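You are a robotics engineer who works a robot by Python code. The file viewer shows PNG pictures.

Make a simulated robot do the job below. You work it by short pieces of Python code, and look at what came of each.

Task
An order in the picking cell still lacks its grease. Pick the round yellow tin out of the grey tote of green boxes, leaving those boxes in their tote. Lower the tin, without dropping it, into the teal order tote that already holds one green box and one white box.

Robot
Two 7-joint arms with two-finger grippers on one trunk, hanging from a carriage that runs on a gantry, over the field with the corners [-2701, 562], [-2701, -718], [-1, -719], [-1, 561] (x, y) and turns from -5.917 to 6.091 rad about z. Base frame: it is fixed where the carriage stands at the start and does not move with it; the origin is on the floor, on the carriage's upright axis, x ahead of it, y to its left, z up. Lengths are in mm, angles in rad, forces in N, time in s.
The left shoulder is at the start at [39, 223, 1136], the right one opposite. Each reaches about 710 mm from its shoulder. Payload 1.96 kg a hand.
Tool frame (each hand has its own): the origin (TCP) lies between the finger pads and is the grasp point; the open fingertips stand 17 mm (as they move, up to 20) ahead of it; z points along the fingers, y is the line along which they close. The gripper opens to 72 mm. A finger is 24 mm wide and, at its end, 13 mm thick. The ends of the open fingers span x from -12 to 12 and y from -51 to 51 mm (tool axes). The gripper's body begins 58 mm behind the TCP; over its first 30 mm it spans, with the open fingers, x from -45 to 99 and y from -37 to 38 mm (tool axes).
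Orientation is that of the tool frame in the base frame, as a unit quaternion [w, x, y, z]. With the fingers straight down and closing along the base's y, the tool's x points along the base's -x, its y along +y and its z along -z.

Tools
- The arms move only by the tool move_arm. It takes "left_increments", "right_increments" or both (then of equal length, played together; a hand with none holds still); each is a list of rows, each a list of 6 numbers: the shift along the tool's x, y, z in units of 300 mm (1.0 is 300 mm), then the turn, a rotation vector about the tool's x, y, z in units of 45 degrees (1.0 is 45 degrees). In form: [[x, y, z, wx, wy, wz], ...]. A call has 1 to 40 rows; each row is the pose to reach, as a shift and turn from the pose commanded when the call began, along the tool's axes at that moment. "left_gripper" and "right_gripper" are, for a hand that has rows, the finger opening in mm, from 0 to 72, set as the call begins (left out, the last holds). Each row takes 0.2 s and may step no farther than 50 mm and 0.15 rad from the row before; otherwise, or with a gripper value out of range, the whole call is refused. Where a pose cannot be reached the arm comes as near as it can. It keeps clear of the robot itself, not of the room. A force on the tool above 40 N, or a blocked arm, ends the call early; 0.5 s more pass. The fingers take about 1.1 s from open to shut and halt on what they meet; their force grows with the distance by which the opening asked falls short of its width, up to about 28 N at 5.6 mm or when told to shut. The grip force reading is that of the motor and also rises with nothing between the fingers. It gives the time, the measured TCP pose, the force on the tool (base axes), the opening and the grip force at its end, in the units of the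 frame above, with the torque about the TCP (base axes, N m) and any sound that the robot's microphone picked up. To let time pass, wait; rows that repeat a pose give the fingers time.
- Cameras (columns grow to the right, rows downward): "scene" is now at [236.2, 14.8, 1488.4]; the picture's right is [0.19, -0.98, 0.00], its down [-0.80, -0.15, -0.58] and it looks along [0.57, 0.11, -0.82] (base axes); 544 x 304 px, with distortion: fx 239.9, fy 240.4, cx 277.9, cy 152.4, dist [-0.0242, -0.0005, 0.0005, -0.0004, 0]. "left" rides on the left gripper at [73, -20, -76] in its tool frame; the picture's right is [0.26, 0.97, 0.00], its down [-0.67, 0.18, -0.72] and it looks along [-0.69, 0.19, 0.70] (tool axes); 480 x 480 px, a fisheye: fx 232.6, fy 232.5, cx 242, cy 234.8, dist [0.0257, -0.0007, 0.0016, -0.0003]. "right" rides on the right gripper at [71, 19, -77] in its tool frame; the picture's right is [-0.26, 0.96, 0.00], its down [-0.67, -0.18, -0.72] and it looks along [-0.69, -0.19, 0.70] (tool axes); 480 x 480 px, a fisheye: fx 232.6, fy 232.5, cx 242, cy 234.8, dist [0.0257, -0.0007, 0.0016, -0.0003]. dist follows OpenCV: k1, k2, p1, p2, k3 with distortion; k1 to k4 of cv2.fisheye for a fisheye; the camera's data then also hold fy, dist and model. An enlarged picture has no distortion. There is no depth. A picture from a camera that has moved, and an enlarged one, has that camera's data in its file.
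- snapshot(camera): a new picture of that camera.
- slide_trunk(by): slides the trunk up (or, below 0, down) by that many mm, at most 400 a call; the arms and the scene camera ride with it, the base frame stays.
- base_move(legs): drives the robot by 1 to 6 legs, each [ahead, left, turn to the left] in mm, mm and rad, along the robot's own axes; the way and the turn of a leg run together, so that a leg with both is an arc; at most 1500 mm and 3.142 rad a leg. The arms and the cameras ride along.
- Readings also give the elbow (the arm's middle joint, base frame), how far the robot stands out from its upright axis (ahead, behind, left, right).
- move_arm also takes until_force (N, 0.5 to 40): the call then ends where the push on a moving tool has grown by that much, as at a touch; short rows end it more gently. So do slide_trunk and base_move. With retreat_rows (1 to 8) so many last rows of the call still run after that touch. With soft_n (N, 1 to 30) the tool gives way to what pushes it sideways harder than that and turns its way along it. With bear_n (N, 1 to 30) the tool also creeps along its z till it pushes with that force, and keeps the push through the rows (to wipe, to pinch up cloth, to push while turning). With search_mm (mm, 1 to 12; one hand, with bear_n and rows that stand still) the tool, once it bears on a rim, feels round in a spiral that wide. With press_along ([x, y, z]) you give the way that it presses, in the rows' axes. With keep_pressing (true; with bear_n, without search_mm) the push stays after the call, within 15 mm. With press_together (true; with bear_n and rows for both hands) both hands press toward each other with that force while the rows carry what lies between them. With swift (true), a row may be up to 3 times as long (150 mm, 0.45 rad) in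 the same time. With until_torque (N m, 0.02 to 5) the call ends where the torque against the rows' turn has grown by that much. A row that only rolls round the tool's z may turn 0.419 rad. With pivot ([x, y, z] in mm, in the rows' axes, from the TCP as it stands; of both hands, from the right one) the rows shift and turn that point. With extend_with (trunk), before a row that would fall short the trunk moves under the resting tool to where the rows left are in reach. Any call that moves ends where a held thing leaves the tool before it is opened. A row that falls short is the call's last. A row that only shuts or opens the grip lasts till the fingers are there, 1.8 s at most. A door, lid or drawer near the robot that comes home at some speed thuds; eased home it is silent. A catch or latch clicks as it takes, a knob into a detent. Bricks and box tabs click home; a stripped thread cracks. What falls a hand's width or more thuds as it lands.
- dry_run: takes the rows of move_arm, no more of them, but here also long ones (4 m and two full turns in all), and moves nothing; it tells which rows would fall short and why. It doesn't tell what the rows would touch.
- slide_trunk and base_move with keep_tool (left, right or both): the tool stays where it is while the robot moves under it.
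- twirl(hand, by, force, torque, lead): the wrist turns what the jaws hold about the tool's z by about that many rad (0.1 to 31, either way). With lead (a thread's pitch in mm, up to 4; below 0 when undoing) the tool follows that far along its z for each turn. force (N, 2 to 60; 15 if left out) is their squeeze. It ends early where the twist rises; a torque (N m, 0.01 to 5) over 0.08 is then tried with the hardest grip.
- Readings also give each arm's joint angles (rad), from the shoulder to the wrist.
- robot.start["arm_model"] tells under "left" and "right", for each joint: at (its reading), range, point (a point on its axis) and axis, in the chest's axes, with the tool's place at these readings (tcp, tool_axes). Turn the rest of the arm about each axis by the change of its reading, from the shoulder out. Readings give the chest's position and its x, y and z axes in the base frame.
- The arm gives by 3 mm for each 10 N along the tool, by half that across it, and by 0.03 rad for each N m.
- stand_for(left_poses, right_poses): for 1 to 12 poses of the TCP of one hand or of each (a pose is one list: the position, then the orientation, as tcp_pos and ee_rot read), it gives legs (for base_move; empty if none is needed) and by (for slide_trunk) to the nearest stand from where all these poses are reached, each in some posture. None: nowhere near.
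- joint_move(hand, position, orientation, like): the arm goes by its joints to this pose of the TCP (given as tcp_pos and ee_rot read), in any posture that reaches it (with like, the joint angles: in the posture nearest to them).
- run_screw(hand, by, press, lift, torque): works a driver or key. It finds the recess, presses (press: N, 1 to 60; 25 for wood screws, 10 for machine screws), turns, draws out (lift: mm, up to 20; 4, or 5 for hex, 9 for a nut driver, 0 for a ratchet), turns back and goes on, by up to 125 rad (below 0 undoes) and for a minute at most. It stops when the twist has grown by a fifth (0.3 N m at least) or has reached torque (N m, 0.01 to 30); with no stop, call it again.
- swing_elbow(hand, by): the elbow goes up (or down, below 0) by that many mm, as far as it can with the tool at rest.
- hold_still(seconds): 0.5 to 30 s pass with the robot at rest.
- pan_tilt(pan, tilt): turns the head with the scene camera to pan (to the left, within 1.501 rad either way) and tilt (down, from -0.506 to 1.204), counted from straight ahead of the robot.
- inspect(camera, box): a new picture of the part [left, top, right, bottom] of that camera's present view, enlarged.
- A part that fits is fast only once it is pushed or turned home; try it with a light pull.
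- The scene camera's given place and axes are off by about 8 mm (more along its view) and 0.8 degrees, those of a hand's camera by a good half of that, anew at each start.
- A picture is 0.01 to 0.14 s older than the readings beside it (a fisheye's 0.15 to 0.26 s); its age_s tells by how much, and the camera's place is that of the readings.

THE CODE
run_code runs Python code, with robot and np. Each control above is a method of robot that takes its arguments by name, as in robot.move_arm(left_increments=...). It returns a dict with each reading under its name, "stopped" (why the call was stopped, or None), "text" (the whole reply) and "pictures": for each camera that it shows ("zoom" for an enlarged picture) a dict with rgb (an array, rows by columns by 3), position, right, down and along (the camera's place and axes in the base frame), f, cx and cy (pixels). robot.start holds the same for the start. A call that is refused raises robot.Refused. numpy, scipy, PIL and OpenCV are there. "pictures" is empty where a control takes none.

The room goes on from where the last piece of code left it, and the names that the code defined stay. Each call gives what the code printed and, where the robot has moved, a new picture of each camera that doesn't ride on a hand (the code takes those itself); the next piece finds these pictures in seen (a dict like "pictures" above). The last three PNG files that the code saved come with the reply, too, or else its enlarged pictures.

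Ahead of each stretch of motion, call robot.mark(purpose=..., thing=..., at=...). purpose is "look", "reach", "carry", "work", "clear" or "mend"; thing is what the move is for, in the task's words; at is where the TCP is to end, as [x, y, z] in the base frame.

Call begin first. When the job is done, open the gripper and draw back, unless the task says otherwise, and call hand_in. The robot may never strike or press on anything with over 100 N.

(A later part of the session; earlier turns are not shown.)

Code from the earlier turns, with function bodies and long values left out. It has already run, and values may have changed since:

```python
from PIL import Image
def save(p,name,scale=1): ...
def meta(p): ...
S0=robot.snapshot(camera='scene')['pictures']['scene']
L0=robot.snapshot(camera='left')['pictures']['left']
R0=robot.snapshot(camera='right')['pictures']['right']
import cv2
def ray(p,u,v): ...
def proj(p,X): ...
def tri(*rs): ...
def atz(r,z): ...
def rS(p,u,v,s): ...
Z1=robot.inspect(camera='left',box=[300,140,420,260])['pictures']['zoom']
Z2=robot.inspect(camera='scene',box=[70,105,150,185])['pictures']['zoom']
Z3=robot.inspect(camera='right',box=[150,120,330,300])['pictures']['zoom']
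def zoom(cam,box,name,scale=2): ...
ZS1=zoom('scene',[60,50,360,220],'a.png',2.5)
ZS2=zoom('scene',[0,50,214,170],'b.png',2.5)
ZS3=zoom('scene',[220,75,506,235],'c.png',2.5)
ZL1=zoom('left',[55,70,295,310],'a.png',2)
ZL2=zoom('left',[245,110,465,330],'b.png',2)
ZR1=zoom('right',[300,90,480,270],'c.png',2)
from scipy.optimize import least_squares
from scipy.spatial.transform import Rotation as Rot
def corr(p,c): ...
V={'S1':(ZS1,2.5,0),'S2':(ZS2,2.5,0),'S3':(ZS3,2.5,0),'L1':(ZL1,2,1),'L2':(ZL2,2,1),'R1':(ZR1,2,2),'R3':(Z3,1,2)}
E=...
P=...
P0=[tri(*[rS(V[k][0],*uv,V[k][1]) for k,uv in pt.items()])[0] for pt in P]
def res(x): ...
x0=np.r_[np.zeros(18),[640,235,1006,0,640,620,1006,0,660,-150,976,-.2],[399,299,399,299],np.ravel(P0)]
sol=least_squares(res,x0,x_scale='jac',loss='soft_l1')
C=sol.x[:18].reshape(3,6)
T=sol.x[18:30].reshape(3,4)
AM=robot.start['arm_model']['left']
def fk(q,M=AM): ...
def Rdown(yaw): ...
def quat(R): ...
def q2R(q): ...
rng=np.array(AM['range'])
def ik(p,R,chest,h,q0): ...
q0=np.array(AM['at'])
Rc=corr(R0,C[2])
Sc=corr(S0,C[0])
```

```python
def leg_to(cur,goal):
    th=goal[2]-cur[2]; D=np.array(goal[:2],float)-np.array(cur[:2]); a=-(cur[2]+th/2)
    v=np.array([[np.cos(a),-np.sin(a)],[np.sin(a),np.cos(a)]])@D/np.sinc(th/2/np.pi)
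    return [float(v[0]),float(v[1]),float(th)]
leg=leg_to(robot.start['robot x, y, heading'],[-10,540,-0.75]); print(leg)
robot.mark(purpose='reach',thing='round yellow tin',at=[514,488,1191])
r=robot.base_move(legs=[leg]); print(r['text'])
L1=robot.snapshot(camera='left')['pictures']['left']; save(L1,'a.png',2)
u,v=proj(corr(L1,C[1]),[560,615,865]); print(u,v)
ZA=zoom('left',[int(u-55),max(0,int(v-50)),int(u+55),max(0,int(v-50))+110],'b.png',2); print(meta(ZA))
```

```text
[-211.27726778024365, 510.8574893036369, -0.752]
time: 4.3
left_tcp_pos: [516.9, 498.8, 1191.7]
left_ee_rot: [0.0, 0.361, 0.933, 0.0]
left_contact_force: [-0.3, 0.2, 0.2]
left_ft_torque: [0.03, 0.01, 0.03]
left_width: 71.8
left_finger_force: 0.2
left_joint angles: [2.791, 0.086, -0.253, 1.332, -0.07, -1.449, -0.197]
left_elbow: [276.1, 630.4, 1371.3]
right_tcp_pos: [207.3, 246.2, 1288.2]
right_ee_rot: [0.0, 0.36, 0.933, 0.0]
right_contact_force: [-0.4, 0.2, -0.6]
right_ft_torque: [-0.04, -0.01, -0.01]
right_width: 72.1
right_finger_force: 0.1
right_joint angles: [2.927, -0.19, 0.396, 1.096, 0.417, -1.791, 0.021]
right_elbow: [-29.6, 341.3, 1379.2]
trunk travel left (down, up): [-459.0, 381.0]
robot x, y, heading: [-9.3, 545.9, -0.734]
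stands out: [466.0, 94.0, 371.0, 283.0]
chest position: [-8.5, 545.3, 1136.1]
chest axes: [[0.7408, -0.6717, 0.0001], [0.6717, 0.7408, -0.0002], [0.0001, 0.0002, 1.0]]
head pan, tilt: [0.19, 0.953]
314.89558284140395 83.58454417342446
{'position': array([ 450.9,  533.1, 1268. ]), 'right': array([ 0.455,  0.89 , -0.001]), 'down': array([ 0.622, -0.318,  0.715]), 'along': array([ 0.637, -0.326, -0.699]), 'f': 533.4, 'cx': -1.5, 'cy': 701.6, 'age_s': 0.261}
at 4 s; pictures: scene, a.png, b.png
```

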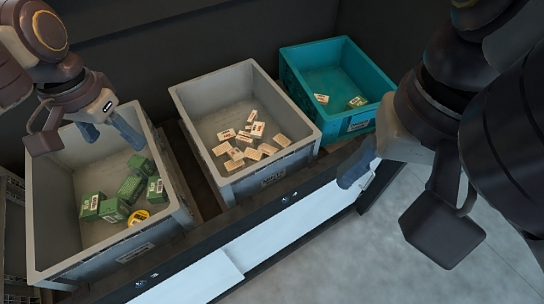

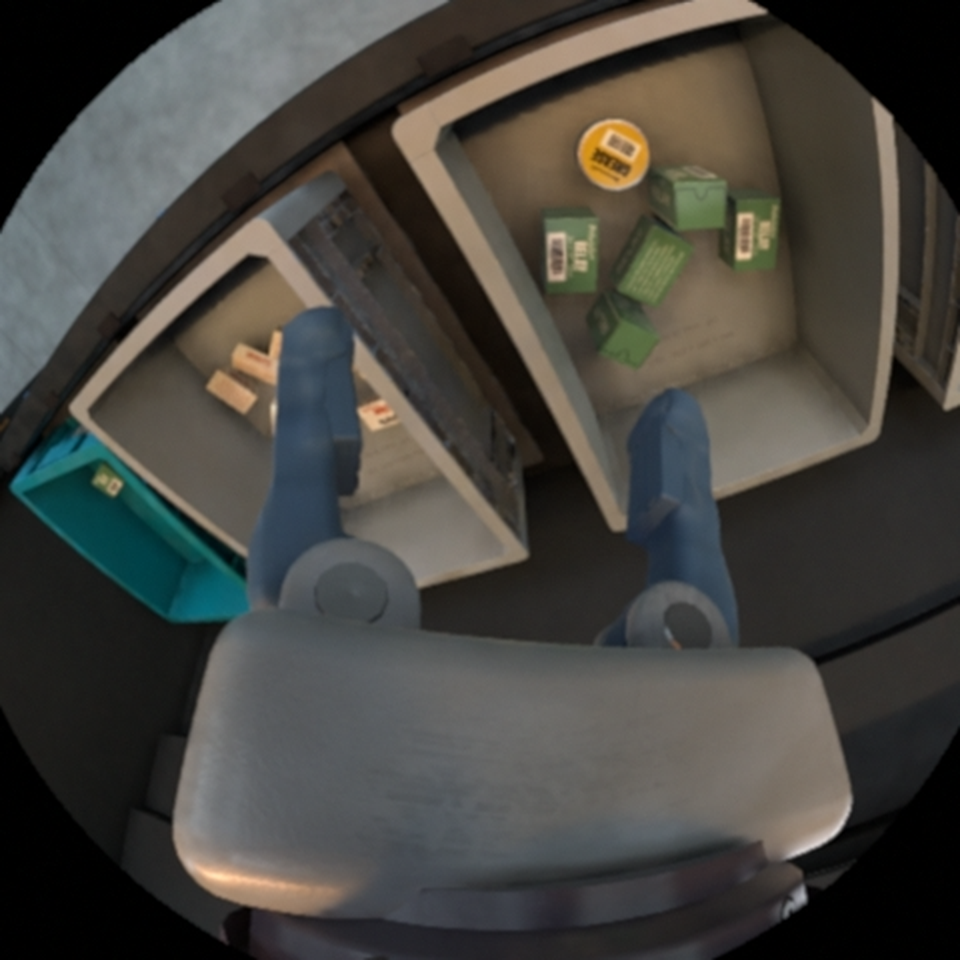

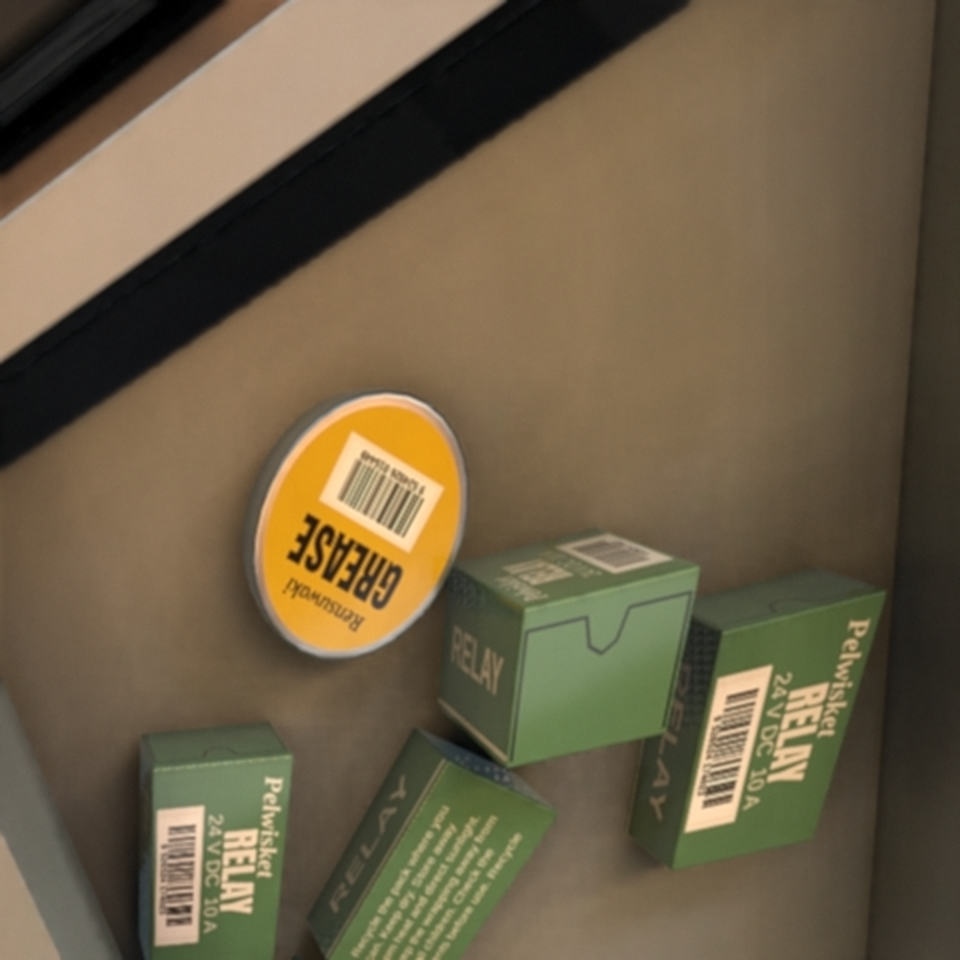

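```python
S1=seen['scene']
ZB=zoom('scene',[70,145,190,235],'a.png',2.5); print(meta(ZB))
def topview(p,z,x0,x1,y0,y1,s=3):
    xs=np.arange(x1,x0,-1/s); ys=np.arange(y1,y0,-1/s)
    X,Y=np.meshgrid(xs,ys,indexing='ij'); D=np.stack([X,Y,np.full_like(X,z)],-1)-p['position']
    x,y,zz=D@p['right'],D@p['down'],D@p['along']; m=p.get('model')
    if m=='fisheye':
        rr=np.hypot(x,y);t=np.arctan2(rr,zz);k=p['dist'];td=t*(1+k[0]*t**2+k[1]*t**4+k[2]*t**6+k[3]*t**8); a,b=td*x/rr,td*y/rr
    else:
        a,b=x/zz,y/zz
        if m=='radial':
            k=p['dist'];r2=a*a+b*b;sc=1+k[0]*r2+k[1]*r2*r2;a,b=a*sc,b*sc
    im=cv2.remap(p['rgb'],(p['cx']+p['f']*a).astype('f4'),(p['cy']+p.get('fy',p['f'])*b).astype('f4'),cv2.INTER_CUBIC)
    f=lambda P:(int(round((y1-P[1])*s)),int(round((x1-P[0])*s)))
    for gx in range(int(np.ceil(x0/50))*50,x1,50):
        for gy in range(int(np.ceil(y0/50))*50,y1,50):
            cv2.drawMarker(im,f((gx,gy)),(255,255,255),cv2.MARKER_CROSS,8,1); cv2.putText(im,f'{gx},{gy}',f((gx+1,gy-1)),0,.38,(255,255,255),1)
    return im,f
def yellow(p):
    h=cv2.cvtColor(p['rgb'],cv2.COLOR_RGB2HSV); m=((h[...,0]>13)&(h[...,0]<30)&(h[...,1]>170)&(h[...,2]>130)).astype('u1')
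    m=cv2.morphologyEx(m,cv2.MORPH_CLOSE,np.ones((5,5),'u1'))
    c=max(cv2.findContours(m,cv2.RETR_EXTERNAL,cv2.CHAIN_APPROX_NONE)[0],key=cv2.contourArea)
    return cv2.convexHull(c)[:,0,:]
def circ(p,pts,z):
    Q=np.array([atz(ray(p,*uv),z)[:2] for uv in pts])
    s=least_squares(lambda c:np.linalg.norm(Q-c[:2],axis=1)-c[2],np.r_[Q.mean(0),25],loss='soft_l1',f_scale=.4); return s.x.round(1),round(s.fun.std(),2)
ZAc=corr(ZA,C[1]);Z1c=corr(Z1,C[1]);ZBc=corr(ZB,C[0])
for z in (850,855,860,865,870):
    print(z,circ(ZAc,yellow(ZA),z),circ(ZBc,yellow(ZB),z),circ(Z1c,yellow(Z1),z))
for a,b in (((353,432),(167,207)),((445,487),(190,200)),((409,552),(193,234)),((319,494),(170,241))):
    print(tri(rS(ZAc,*a,2),ray(Z1c,*b)))
print('outer',circ(ZAc,np.array([(385,392),(466,490),(440,590),(335,658),(254,560),(300,440)])/2,860))
for z in (838,860,875,905): print(z,[atz(rS(ZAc,*uv,2),z)[:2] for uv in ((455,562),(595,529),(440,705),(524,613),(699,566),(508,766),(152,768),(292,752),(142,735),(268,722))])
im,f=topview(corr(L1,C[1]),860,430,780,460,790); Image.fromarray(im).save('b.png')
```

```text
{'position': array([ 176.5,  396.2, 1489. ]), 'right': array([-0.519, -0.855,  0.   ]), 'down': array([-0.697,  0.423, -0.579]), 'along': array([ 0.495, -0.301, -0.815]), 'f': 803.4, 'cx': 775.0, 'cy': 25.5, 'age_s': 0.017}
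850 (array([548.7, 609.6,  28.8]), np.float64(0.41)) (array([557.2, 615.7,  28.3]), np.float64(1.39)) (array([550.3, 619.7,  29.2]), np.float64(0.51))
855 (array([547.6, 608.7,  28.5]), np.float64(0.4)) (array([554.2, 614.1,  28. ]), np.float64(1.38)) (array([547.9, 615.9,  28.8]), np.float64(0.51))
860 (array([546.4, 607.8,  28.2]), np.float64(0.38)) (array([551.2, 612.5,  27.8]), np.float64(1.37)) (array([545.6, 612.1,  28.5]), np.float64(0.5))
865 (array([545.3, 606.8,  27.8]), np.float64(0.39)) (array([548.2, 610.8,  27.6]), np.float64(1.36)) (array([543.1, 608.3,  28.1]), np.float64(0.49))
870 (array([544.1, 605.9,  27.5]), np.float64(0.39)) (array([545.1, 609.2,  27.4]), np.float64(1.35)) (array([540.7, 604.5,  27.8]), np.float64(0.49))
(array([529.2, 610.4, 852.9]), [5.6, 5.6])
(array([548.3, 645.7, 818.1]), [9.0, 9.0])
(array([544.6, 618.2, 880.7]), [8.1, 8.1])
(array([527.9, 589.4, 906.3]), [5.5, 5.5])
outer (array([547. , 607.7,  31.1]), np.float64(0.24))
838 [array([572.7, 637.5]), array([584.3, 678.5]), array([611. , 625.8]), array([596.9, 655.5]), array([609.6, 707.5]), array([641.7, 644.1]), array([583.6, 529.3]), array([601.7, 575.8]), array([572.3, 529.9]), array([588.7, 570.9])]
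860 [array([566.6, 632.2]), array([577.6, 671.1]), array([603., 621.]), array([589.5, 649.2]), array([601.6, 698.6]), array([632. , 638.4]), array([577. , 529.4]), array([594.1, 573.6]), array([566.2, 530. ]), array([581.8, 568.9])]
875 [array([562.4, 628.5]), array([573., 666.]), array([597.5, 617.8]), array([584.5, 644.9]), array([596.2, 692.6]), array([625.5, 634.6]), array([572.4, 529.5]), array([588.9, 572.1]), array([562. , 530.1]), array([577.1, 567.6])]
905 [array([554. , 621.2]), array([563.9, 655.9]), array([586.5, 611.3]), array([574.5, 636.4]), array([585.3, 680.4]), array([612.3, 626.8]), array([563.3, 529.8]), array([578.6, 569.1]), array([553.7, 530.3]), array([567.6, 564.9])]
at 4 s; pictures: a.png, b.png
```

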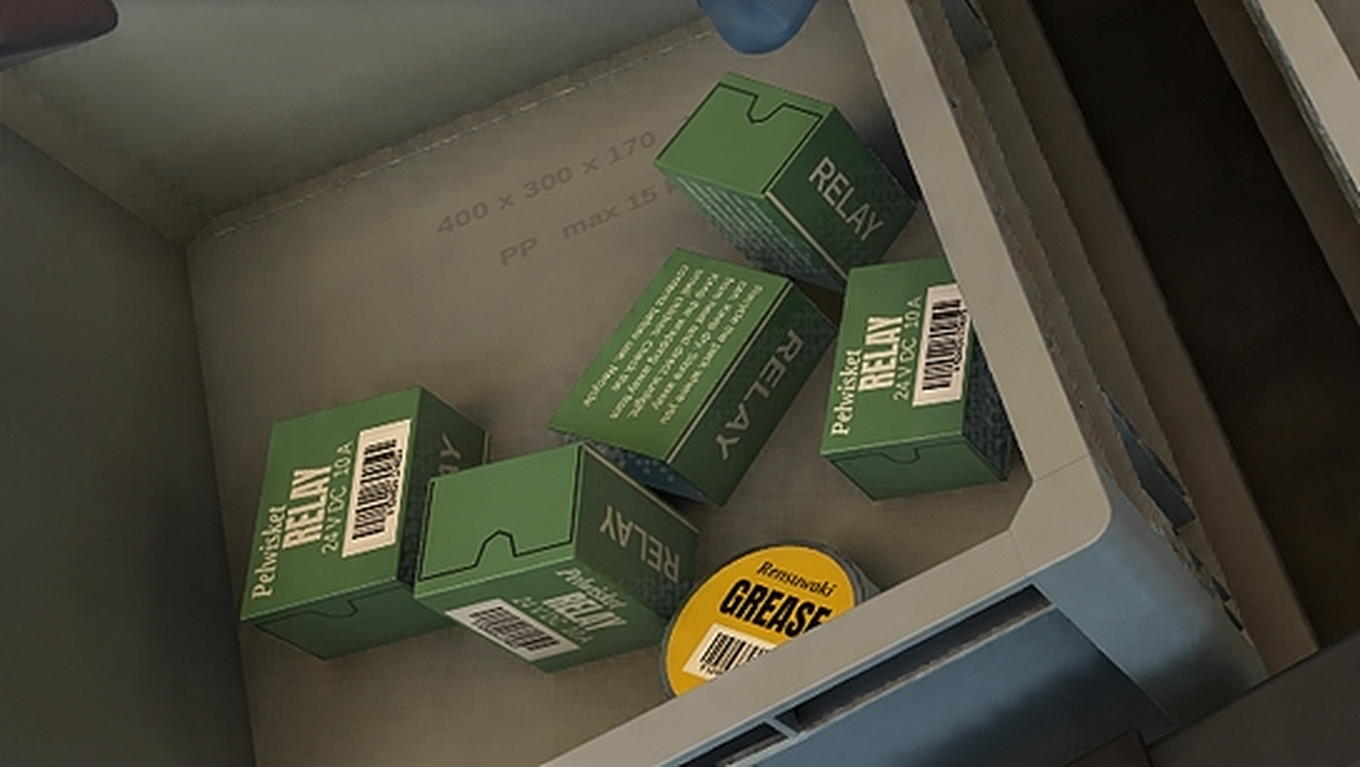

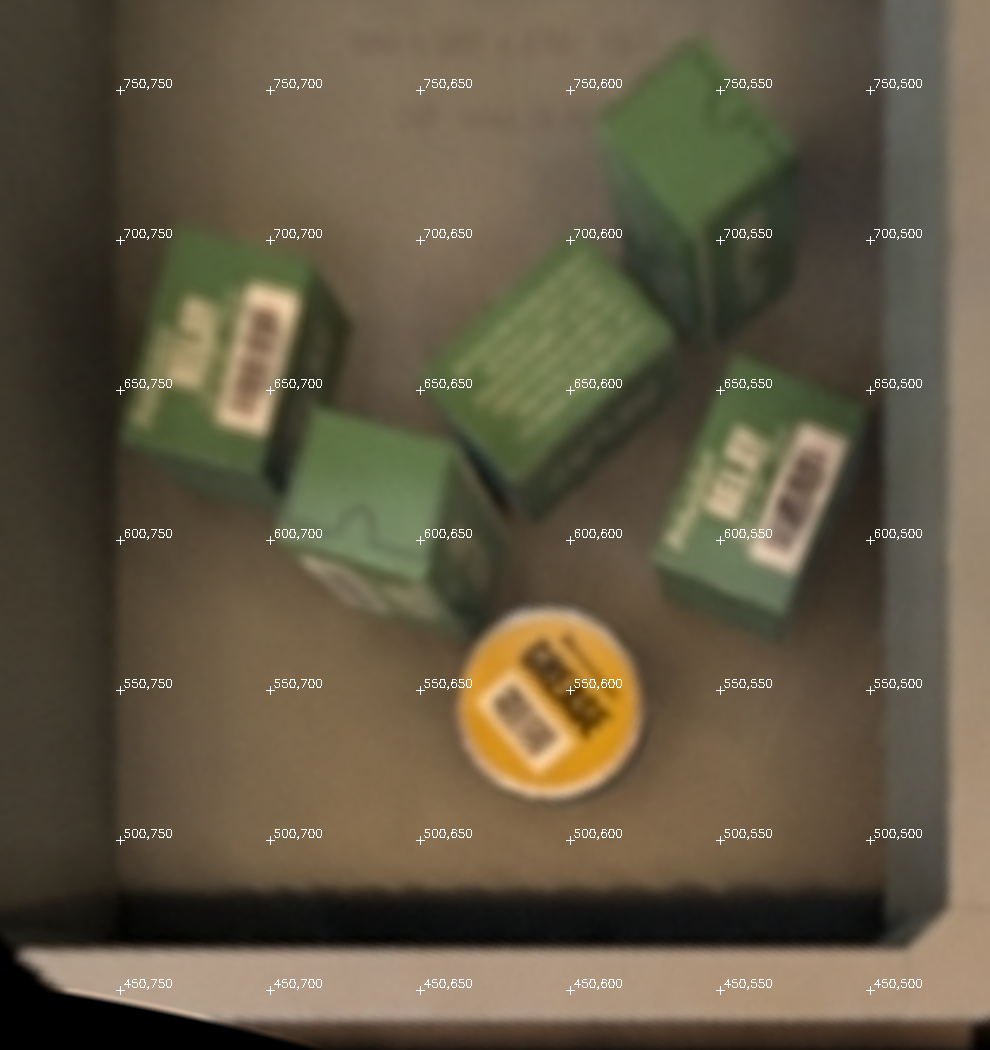

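```python
def rows_for(r,poses):
    p0=np.array(r['left_tcp_pos']);R0_=q2R(r['left_ee_rot'])
    return [list(map(float,np.r_[R0_.T@(np.array(p)-p0)/300,Rot.from_matrix(R0_.T@R).as_rotvec()/(np.pi/4)])) for p,R in poses]
def sm(t): t=np.clip(t,0,1); return t*t*(3-2*t)
def slerp(Ra,Rb,t): return Ra@Rot.from_rotvec(t*Rot.from_matrix(Ra.T@Rb).as_rotvec()).as_matrix()
def path(r,p1,R1,n,xy=(0,1),zz=(0,1),rot=(0,1)):
    p0=np.array(r['left_tcp_pos']);Ra=q2R(r['left_ee_rot']);p1=np.array(p1,float);out=[]
    g=lambda t,w: sm((t-w[0])/(w[1]-w[0]))
    for i in range(1,n+1):
        t=i/n; out.append((p0+(p1-p0)*np.array([g(t,xy),g(t,xy),g(t,zz)]),slerp(Ra,R1,g(t,rot))))
    return out
RG=Rdown(np.radians(-97))
ps=path(r,[545,607,925],RG,16,xy=(0,.5),rot=(0,.65))
for p,R in ps: print(p.round(),round(np.degrees(np.arctan2(R[1,0],R[0,0]))))
rows=rows_for(r,ps)
print(robot.dry_run(left_increments=rows)['text'])
ZF1=zoom('left',[90,145,270,325],'a.png',2)
ZF2=zoom('left',[250,180,410,340],'b.png',2)
print(meta(ZF1),meta(ZF2))
```

```text
[ 518.  503. 1189.] 136
[ 521.  516. 1180.] 132
[ 526.  533. 1167.] 127
[ 531.  553. 1150.] 120
[ 536.  573. 1130.] 112
[ 541.  590. 1107.] 104
[ 544.  602. 1083.] 97
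[ 545.  607. 1058.] 90
[ 545.  607. 1033.] 86
[ 545.  607. 1009.] 83
[545. 607. 987.] 83
[545. 607. 967.] 83
[545. 607. 950.] 83
[545. 607. 936.] 83
[545. 607. 928.] 83
[545. 607. 925.] 83
every row is in reach
{'position': array([ 450.9,  533.1, 1268. ]), 'right': array([ 0.455,  0.89 , -0.001]), 'down': array([ 0.622, -0.318,  0.715]), 'along': array([ 0.637, -0.326, -0.699]), 'f': 506.6, 'cx': 410.3, 'cy': 239.3, 'age_s': 0.261} {'position': array([ 450.9,  533.1, 1268. ]), 'right': array([ 0.455,  0.89 , -0.001]), 'down': array([ 0.622, -0.318,  0.715]), 'along': array([ 0.637, -0.326, -0.699]), 'f': 530.1, 'cx': -18.4, 'cy': 160.2, 'age_s': 0.261}
at 4 s; pictures: scene, a.png, b.png
```

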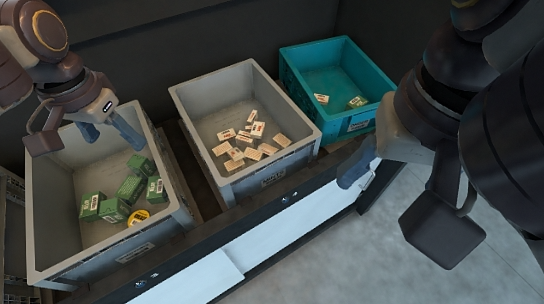

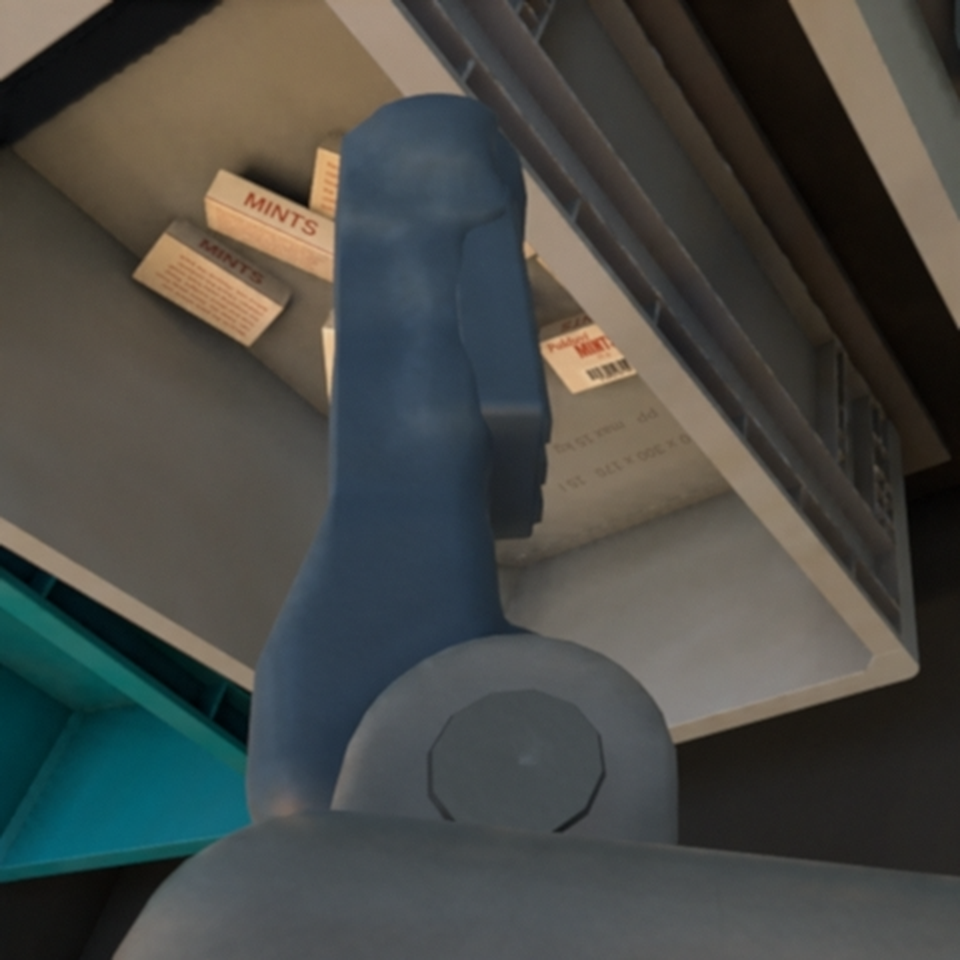

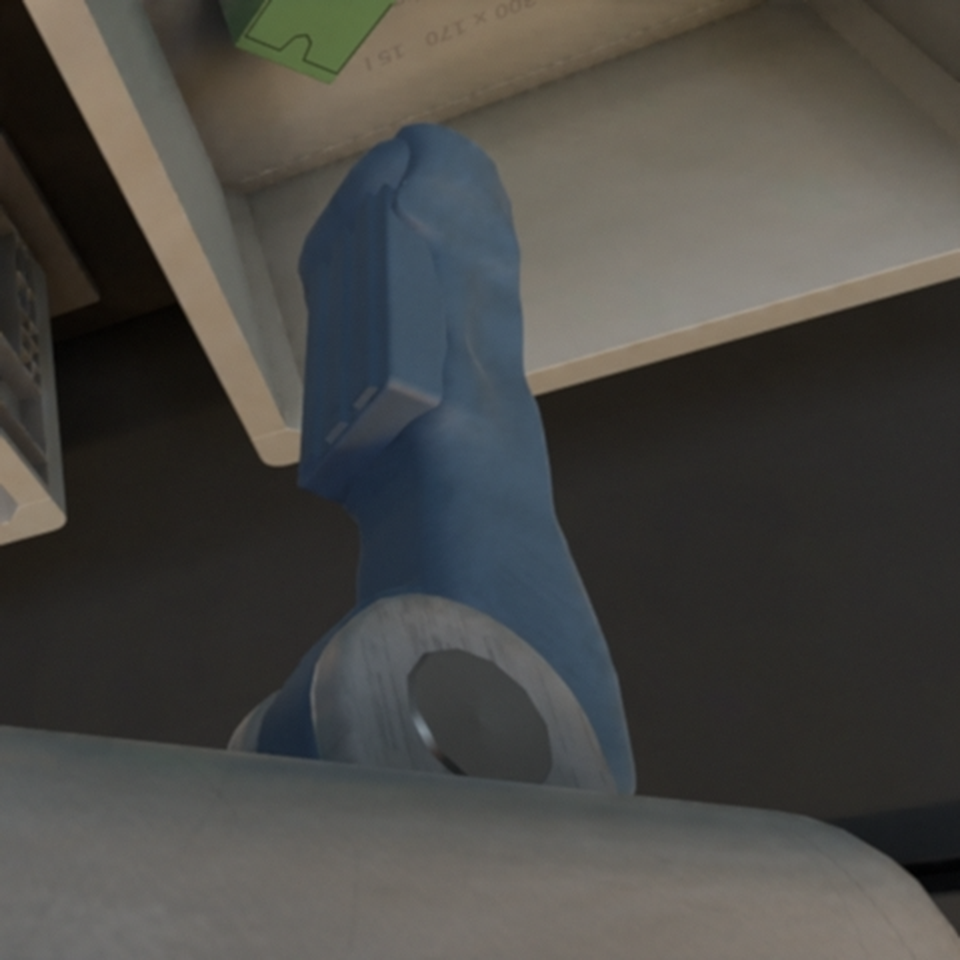

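```python
r1=r
robot.mark(purpose='reach',thing='round yellow tin',at=[545,607,860])
r=robot.move_arm(left_increments=rows,left_gripper=72); print(r['text']); r2=r
L2=robot.snapshot(camera='left')['pictures']['left']; save(L2,'a.png',2)
u,v=proj(corr(L2,C[1]),[555,612,865]); print(u,v)
ZC=zoom('left',[int(u-90),max(0,int(v-90)),int(u+90),max(0,int(v-90))+180],'b.png',2); print(meta(ZC))
def tool_ray(rr,rd):
    R=q2R(rd['left_ee_rot']); return R.T@(rr[0]-rd['left_tcp_pos']),R.T@rr[1]
for nm,a,b in (('pad near',(541,405),(391,383)),('pad far',(530,537),(299,485)),('pivot',(516,764),(483,722))):
  for c in (np.zeros(6),C[1]):
    ra=tool_ray(rS(corr(ZF1,c),*a,2),r1); rb=tool_ray(rS(corr(ZF2,c),*b,2),r1); m=np.array([1,-1,1])
    s=least_squares(lambda t:(rb[0]+t[1]*rb[1])-(ra[0]+t[0]*ra[1])-[0,72,0],[80,90])
    print(nm,tri((ra[0]*m,ra[1]*m),rb),(ra[0]+s.x[0]*ra[1]).round(1),(rb[0]+s.x[1]*rb[1]).round(1))
```

```text
time: 7.8
left_tcp_pos: [545.6, 606.7, 923.5]
left_ee_rot: [-0.002, 0.749, 0.662, 0.002]
left_contact_force: [-0.3, 0.0, -0.7]
left_ft_torque: [-0.02, -0.02, 0.04]
left_width: 71.8
left_finger_force: 0.1
left_joint angles: [2.32, 0.166, -0.654, 1.737, -0.44, -0.59, -1.278]
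left_elbow: [361.7, 593.6, 1292.8]
right_tcp_pos: [207.6, 246.7, 1288.1]
right_ee_rot: [0.0, 0.36, 0.933, 0.0]
right_contact_force: [0.6, -0.3, 0.2]
right_ft_torque: [0.0, -0.01, 0.02]
right_width: 72.1
right_finger_force: 0.0
right_joint angles: [2.927, -0.19, 0.396, 1.096, 0.417, -1.791, 0.021]
right_elbow: [-29.6, 341.3, 1379.2]
left joints allow a turn about the tool's z of: [2.094, -4.887]
trunk travel left (down, up): [-459.0, 381.0]
robot x, y, heading: [-9.2, 546.2, -0.734]
stands out: [418.0, 94.0, 489.0, 282.0]
chest position: [-8.6, 544.8, 1136.2]
chest axes: [[0.7407, -0.6718, 0.0], [0.6718, 0.7407, 0.0], [0.0, 0.0, 1.0]]
head pan, tilt: [0.19, 0.953]
255.95717150979831 156.19774013722235
{'position': array([ 535.2,  681. , 1001. ]), 'right': array([0.99 , 0.144, 0.001]), 'down': array([ 0.1  , -0.693,  0.714]), 'along': array([ 0.104, -0.706, -0.7  ]), 'f': 482.3, 'cx': 201.0, 'cy': 455.0, 'age_s': 0.238}
pad near (array([ 24.9,  25.2, -26.8]), [0.0, 0.0]) [  4.6 -27.8  -5.5] [ 4.7 44.2 -5.5]
pad near (array([ 24.4,  24.5, -31.5]), [0.1, 0.1]) [  2.9 -27.1  -9. ] [ 2.8 44.9 -9.1]
pad far (array([ 11.6,  25. , -26.7]), [0.2, 0.2]) [-15.1 -27.6  -5.2] [-14.7  44.4  -4.7]
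pad far (array([ 11.5,  24.3, -31.4]), [0.1, 0.1]) [-16.8 -27.   -8.7] [-16.6  45.   -8.4]
pivot (array([ 26.4,  21.5, -52.6]), [0.1, 0.1]) [ -4.3 -23.1 -36.8] [ -4.1  48.9 -36.4]
pivot (array([ 25.8,  21.1, -56.3]), [0.0, 0.0]) [ -5.8 -22.7 -40.2] [ -5.8  49.3 -40.1]
at 8 s; pictures: scene, a.png, b.png
```

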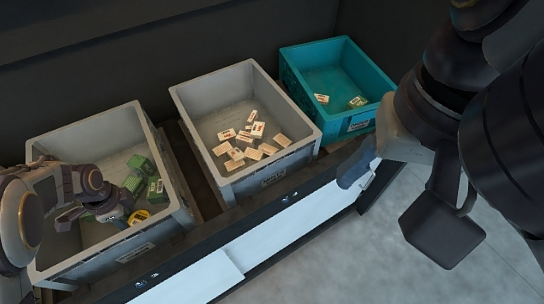

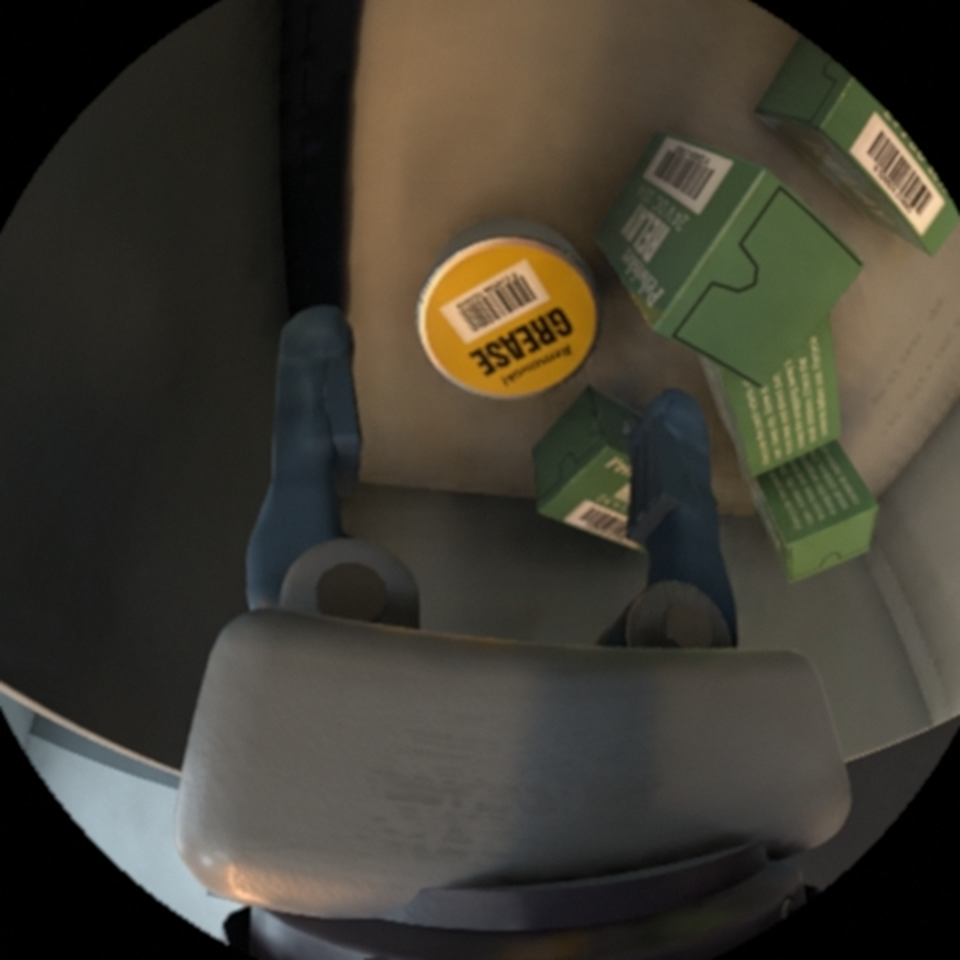

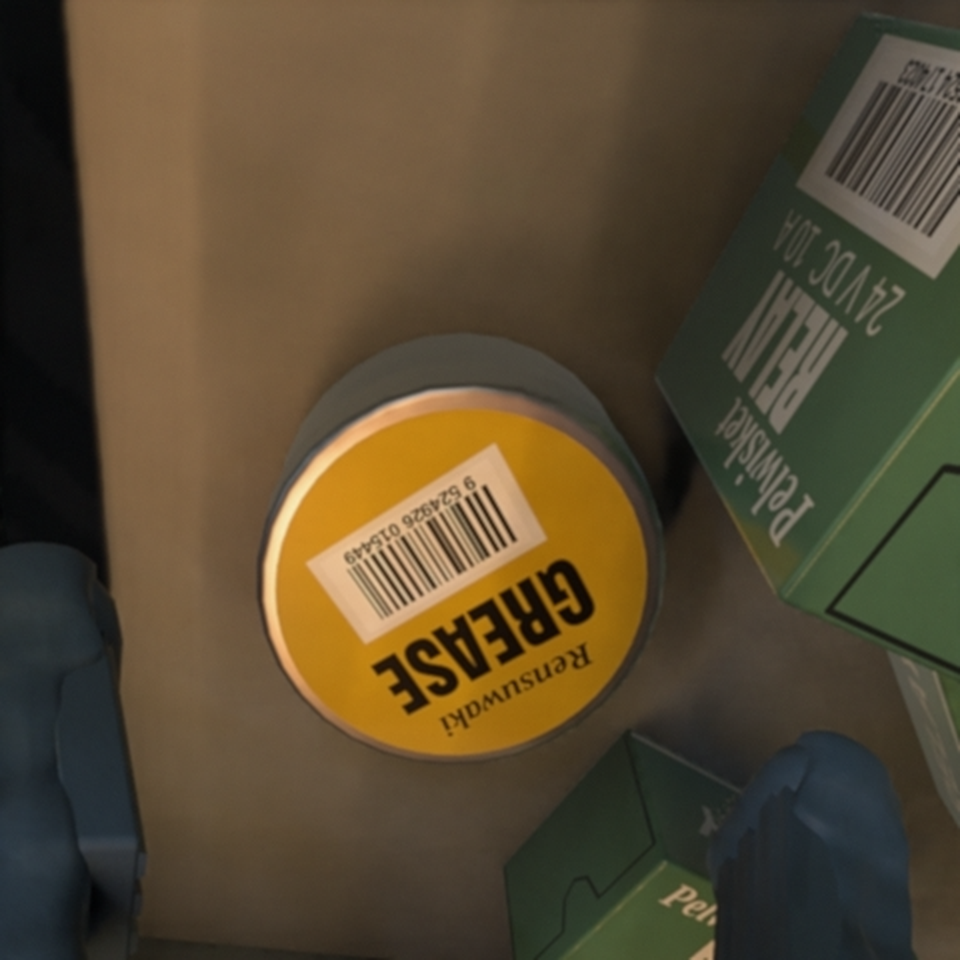

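```python
V2={'Z1':(Z1,1,0),'ZA':(ZA,2,1),'ZC':(ZC,2,2),'L2':(L2,2,2),'L1':(L1,2,1)}
P2=[{'ZA':(353,432),'ZC':(305,563),'Z1':(190,200)},{'ZA':(445,487),'ZC':(497,443),'Z1':(193,234)},{'ZA':(409,552),'ZC':(548,538),'Z1':(170,241)},{'ZA':(319,494),'ZC':(365,643),'Z1':(167,207)},
{'ZA':(455,562),'ZC':(656,378)},{'ZA':(524,613),'ZC':(781,597),'Z1':(200,297)},{'ZA':(595,529),'ZC':(862,14)},{'ZA':(699,566),'L2':(768,170),'Z1':(238,320)},{'ZA':(666,738),'L2':(862,265)},
{'ZA':(268,722),'ZC':(629,731)},{'ZA':(142,735),'ZC':(504,868)},{'ZA':(152,768),'L2':(537,512)},{'ZA':(672,867),'L2':(931,255)}]
def wcorr(p,w):
    q=dict(p);Q=Rot.from_rotvec(w[3:]).as_matrix();q['position']=p['position']+w[:3]
    for k in('right','down','along'): q[k]=Q@p[k]
    return q
E2=[('L1','-x',[(410,113),(690,0)]),('L1','-y',[(396,140),(610,522)]),('L1','+x',[(725,496),(865,444)]),('L1','+y',[(882,425),(893,130)])]
n1=len(sol.x)
def res2(x):
    r_=list(res(x[:n1])); c=x[6:12]; y=x[n1:]; W=np.vstack([np.zeros(6),y[:12].reshape(2,6)]); F=y[12:18]; X=y[18:].reshape(-1,3)
    for w in W[1:]: r_+=list(w[:3]/1.0)+list(w[3:]/.003)
    cams={k:wcorr(corr(v[0],c),W[v[2]]) for k,v in V2.items()}
    for pt,Xi in zip(P2,X):
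        for k,uv in pt.items():
            o,d=rS(cams[k],*uv,V2[k][1]); r_+=list(((Xi-o)/np.linalg.norm(Xi-o)-d)/(0.004 if k=='L2' else .002))
    cx,cy,z,a=x[22:26]; l,w=x[30:32]; ex=np.array([np.cos(a),np.sin(a),0]);ey=np.array([-np.sin(a),np.cos(a),0])
    for k,e,pts in E2:
        s=1 if e[0]=='+' else -1
        A=np.array([cx,cy,z])+(s*l/2*ex if e[1]=='x' else s*w/2*ey); D=ey if e[1]=='x' else ex
        for uv in pts:
            o,d=rS(cams[k],*uv,2); n=np.cross(A-o,D);n/=np.linalg.norm(n); r_.append(n@d/0.005)
    for Z,uv,Xi in ((ZF1,(541,405),[F[0],-F[1],F[2]]),(ZF2,(391,383),[F[0],F[1],F[2]]),(ZF1,(530,537),[-F[0],-F[1],F[2]]),(ZF2,(299,485),[-F[0],F[1],F[2]]),(ZF1,(516,764),[F[3],-F[4],F[5]]),(ZF2,(483,722),[F[3],F[4],F[5]])):
        o,d=tool_ray(rS(corr(Z,c),*uv,2),r1); Xi=np.array(Xi); r_+=list(((Xi-o)/np.linalg.norm(Xi-o)-d)/0.004)
    return np.array(r_)
X0=[tri(*[rS(V2[k][0],*uv,V2[k][1]) for k,uv in pt.items()])[0] for pt in P2]
s2=least_squares(res2,np.r_[sol.x,np.zeros(12),[9,33,-12,15,25,-48],np.ravel(X0)],x_scale='jac',loss='soft_l1',max_nfev=40)
C2=s2.x[:18].reshape(3,6);T2=s2.x[18:30].reshape(3,4);y=s2.x[n1:]
print(C2,T2,y[:12].reshape(2,6),y[12:18],y[18:].reshape(-1,3),np.sqrt(np.mean(s2.fun**2)),np.abs(s2.fun).max(),sep='\n')
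ZCc=corr(ZC,C2[1]); zt=y[18:].reshape(-1,3)[:4,2].mean()-y[8]
print('top',zt,circ(ZCc,yellow(ZC),zt),'outer',circ(ZCc,np.array([(257,585),(460,386),(664,560),(455,761),(310,450),(600,435),(590,700),(320,712)])/2,zt-2))
for z in (832,836,840,844): print(z,'bottom',[atz(rS(ZCc,*uv,2),z)[:2] for uv in ((467,333),(370,358),(560,360))])
print('cam in tool',tool_ray(ray(ZF1,1,1),r1)[0],tool_ray(ray(ZC,1,1),r2)[0])
```

```text
[[ 1.197  4.474 -8.179 -0.009  0.006  0.006]
 [-5.421  7.326  3.953 -0.006 -0.     0.005]
 [-1.985  2.141 12.523  0.008 -0.005 -0.003]]
[[ 648.909  231.91  1000.094   -0.002]
 [ 649.139  620.94   999.831   -0.002]
 [ 665.365 -157.117  969.104   -0.203]]
[[ 0.408  0.668  0.125  0.003 -0.002 -0.001]
 [-0.741 -0.233  0.52  -0.001  0.001  0.   ]]
[  7.786  29.195 -21.577   9.425  25.129 -51.431]
[[525.937 604.269 868.261]
 [550.331 624.845 868.29 ]
 [560.579 612.646 867.575]
 [536.026 592.155 867.758]
 [575.319 629.565 845.966]
 [576.312 628.951 911.355]
 [588.698 671.65  840.53 ]
 [588.06  671.871 911.97 ]
 [628.141 660.936 908.706]
 [592.478 564.436 841.766]
 [575.486 523.872 842.179]
 [574.581 523.386 880.381]
 [687.183 672.867 880.02 ]]
0.47820699674260486
3.577877056316431
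top 867.4510346102958 (array([550.5, 601. ,  28. ]), np.float64(0.16)) outer (array([550.3, 600.7,  30.6]), np.float64(0.51))
832 bottom [array([548.3, 628.4]), array([533.5, 622.7]), array([563.8, 626.7])]
836 bottom [array([547.9, 629.4]), array([533.5, 623.9]), array([563.1, 627.7])]
840 bottom [array([547.5, 630.4]), array([533.4, 625. ]), array([562.3, 628.8])]
844 bottom [array([547.1, 631.5]), array([533.4, 626.2]), array([561.5, 629.9])]
cam in tool [ 71.898 -19.056 -76.3  ] [ 72.896 -19.476 -77.083]
at 8 s; pictures: none, as the robot has not moved
```

```python
def overlay(Z,rd,cs,name,scale=2):
    im=np.array(Image.fromarray(Z['rgb']).resize((Z['rgb'].shape[1]*scale,Z['rgb'].shape[0]*scale),Image.LANCZOS))
    im=(255*(im/255.)**0.7).astype('u1')
    R=q2R(rd['left_ee_rot']);p=np.array(rd['left_tcp_pos'])
    for c,col in cs:
        for s in (1,-1):
            for zz in (17,):
                Q=np.array([(proj(corr(Z,c),p+R@[a,s*b,zz])+.5)*scale for a,b in ((12,38),(12,51),(-12,51),(-12,38))]).round().astype(np.int32)
                cv2.polylines(im,[Q],True,col,1)
    Image.fromarray(im).save(name)
ZD=robot.inspect(camera='left',box=[120,100,380,360])['pictures']['zoom']
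overlay(ZD,r2,[(np.zeros(6),(255,0,0)),(C2[1],(0,255,0))],'a.png')
ZE=robot.inspect(camera='scene',box=[80,190,170,241])['pictures']['zoom']
overlay(ZE,r2,[(C[0],(255,0,0)),(C2[0],(0,255,0))],'b.png')
ZG=zoom('right',[115,140,405,380],'c.png',2)
for z in (863,867,871): print(z,circ(corr(ZB,C2[0]),yellow(ZB),z),circ(corr(ZA,C2[1]),yellow(ZA),z),circ(corr(Z1,C2[1]),yellow(Z1),z),circ(ZCc,yellow(ZC),z),circ(corr(ZD,C2[1]),yellow(ZD),z))
```

```text
863 (array([552.1, 603.2,  27.6]), np.float64(1.37)) (array([548.9, 599.3,  27.9]), np.float64(0.39)) (array([552.4, 604.8,  28.2]), np.float64(0.5)) (array([551.1, 598.7,  28.9]), np.float64(0.16)) (array([551.1, 598.9,  28.7]), np.float64(0.18))
867 (array([549.6, 601.9,  27.5]), np.float64(1.36)) (array([548. , 598.5,  27.6]), np.float64(0.39)) (array([550.4, 601.8,  27.9]), np.float64(0.49)) (array([550.5, 600.8,  28.1]), np.float64(0.16)) (array([550.6, 601. ,  27.9]), np.float64(0.16))
871 (array([547.2, 600.6,  27.3]), np.float64(1.34)) (array([547.1, 597.8,  27.4]), np.float64(0.38)) (array([548.5, 598.8,  27.7]), np.float64(0.49)) (array([550. , 602.9,  27.3]), np.float64(0.14)) (array([550., 603.,  27.]), np.float64(0.16))
at 8 s; pictures: a.png, b.png, c.png
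```

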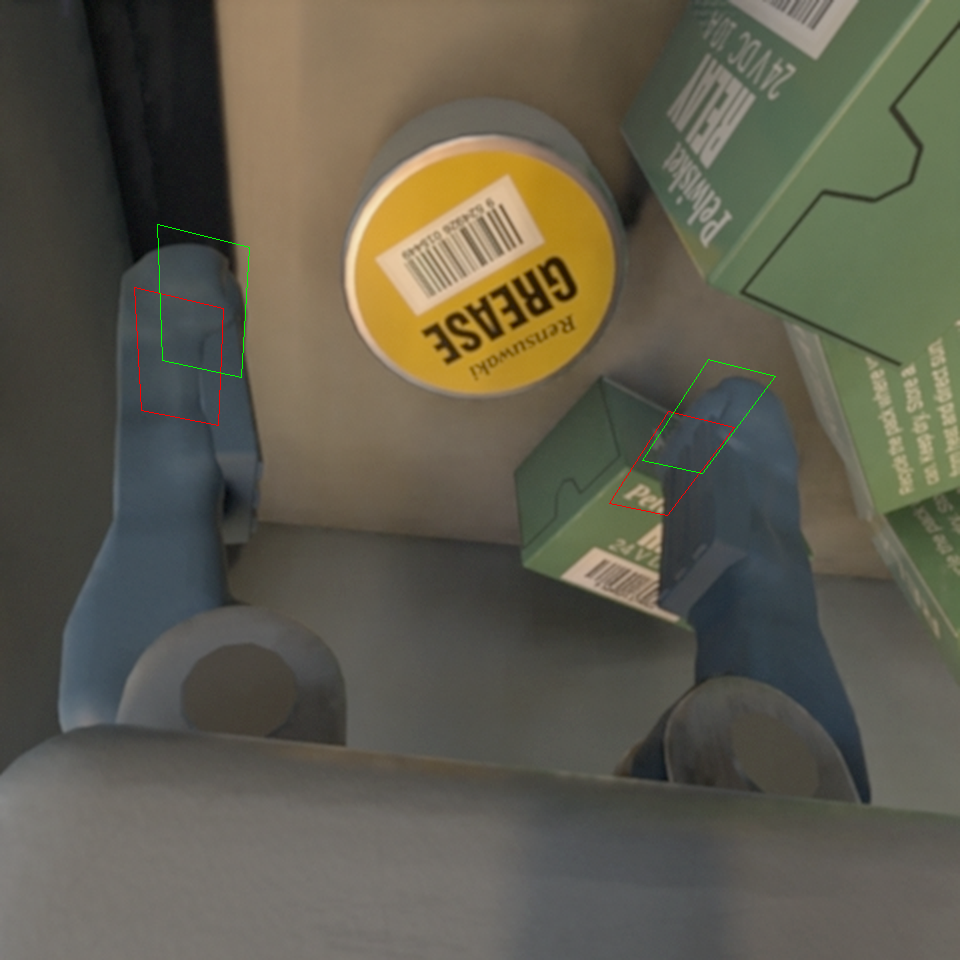

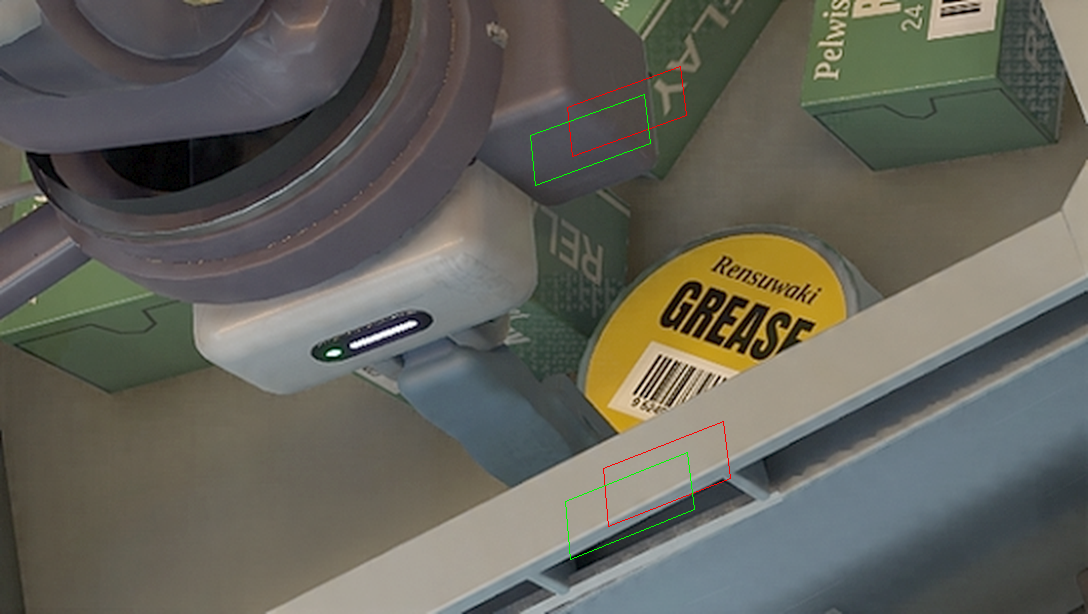

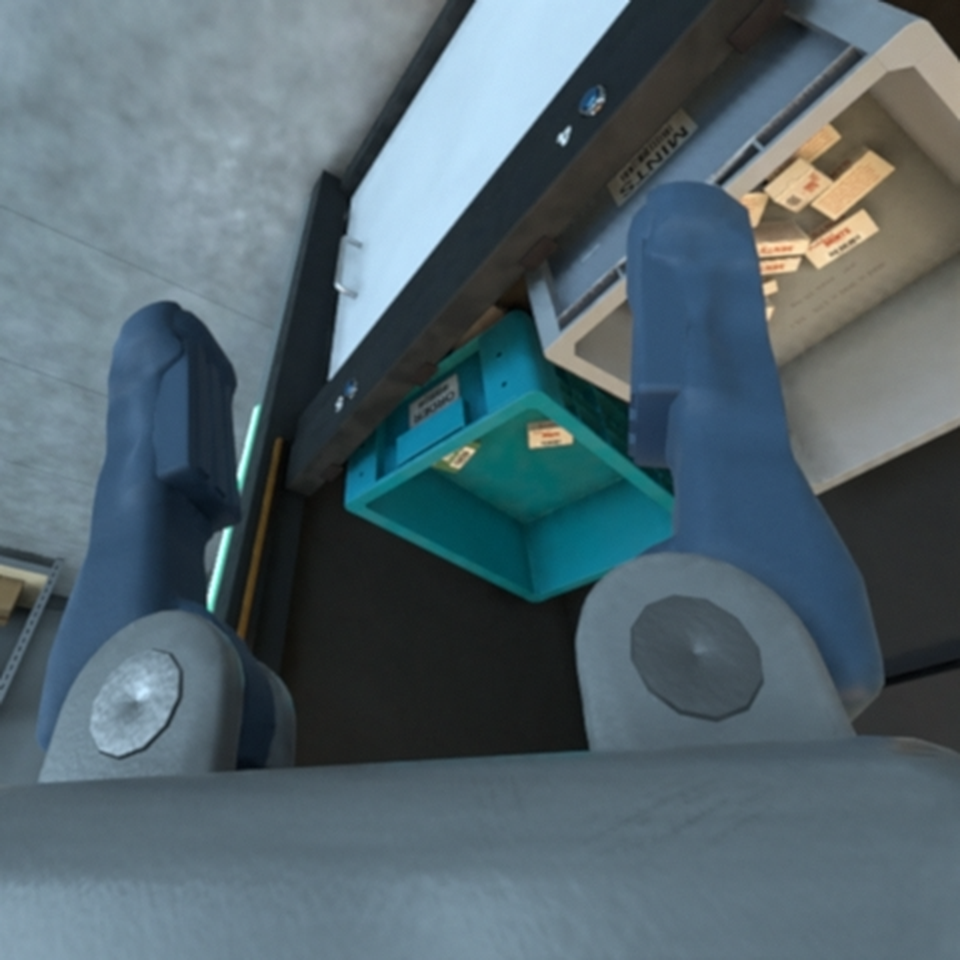

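```python
ps=path(r,[550.3,601,862],RG,10,xy=(0,.45),rot=(0,.45))
robot.mark(purpose='reach',thing='round yellow tin',at=[550.3,601,862])
r=robot.move_arm(left_increments=rows_for(r,ps),until_force=4); print(r['text']); r3=r
L3=robot.snapshot(camera='left')['pictures']['left']; save(L3,'a.png',2)
ZH=zoom('left',[120,100,380,360],'b.png',2)
```

```text
time: 11.0
left_tcp_pos: [551.7, 600.8, 864.1]
left_ee_rot: [0.0, 0.748, 0.663, -0.004]
left_contact_force: [0.5, 0.5, 0.2]
left_ft_torque: [0.01, 0.0, 0.0]
left_width: 71.8
left_finger_force: 0.0
left_joint angles: [2.136, 0.23, -0.576, 1.641, -0.421, -0.487, -1.257]
left_elbow: [385.0, 589.5, 1249.0]
right_tcp_pos: [207.5, 246.7, 1288.1]
right_ee_rot: [0.0, 0.36, 0.933, 0.0]
right_contact_force: [-0.2, 0.4, -0.3]
right_ft_torque: [0.0, -0.02, -0.02]
right_width: 72.1
right_finger_force: 0.0
right_joint angles: [2.927, -0.19, 0.396, 1.096, 0.417, -1.791, 0.021]
right_elbow: [-29.6, 341.3, 1379.2]
left joints allow a turn about the tool's z of: [2.269, -5.061]
trunk travel left (down, up): [-459.0, 381.0]
robot x, y, heading: [-9.2, 546.2, -0.734]
stands out: [426.0, 94.0, 489.0, 282.0]
chest position: [-8.6, 544.8, 1136.2]
chest axes: [[0.7407, -0.6718, 0.0], [0.6718, 0.7407, 0.0], [0.0, 0.0, 1.0]]
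head pan, tilt: [0.19, 0.953]
at 11 s; pictures: scene, a.png, b.png
```

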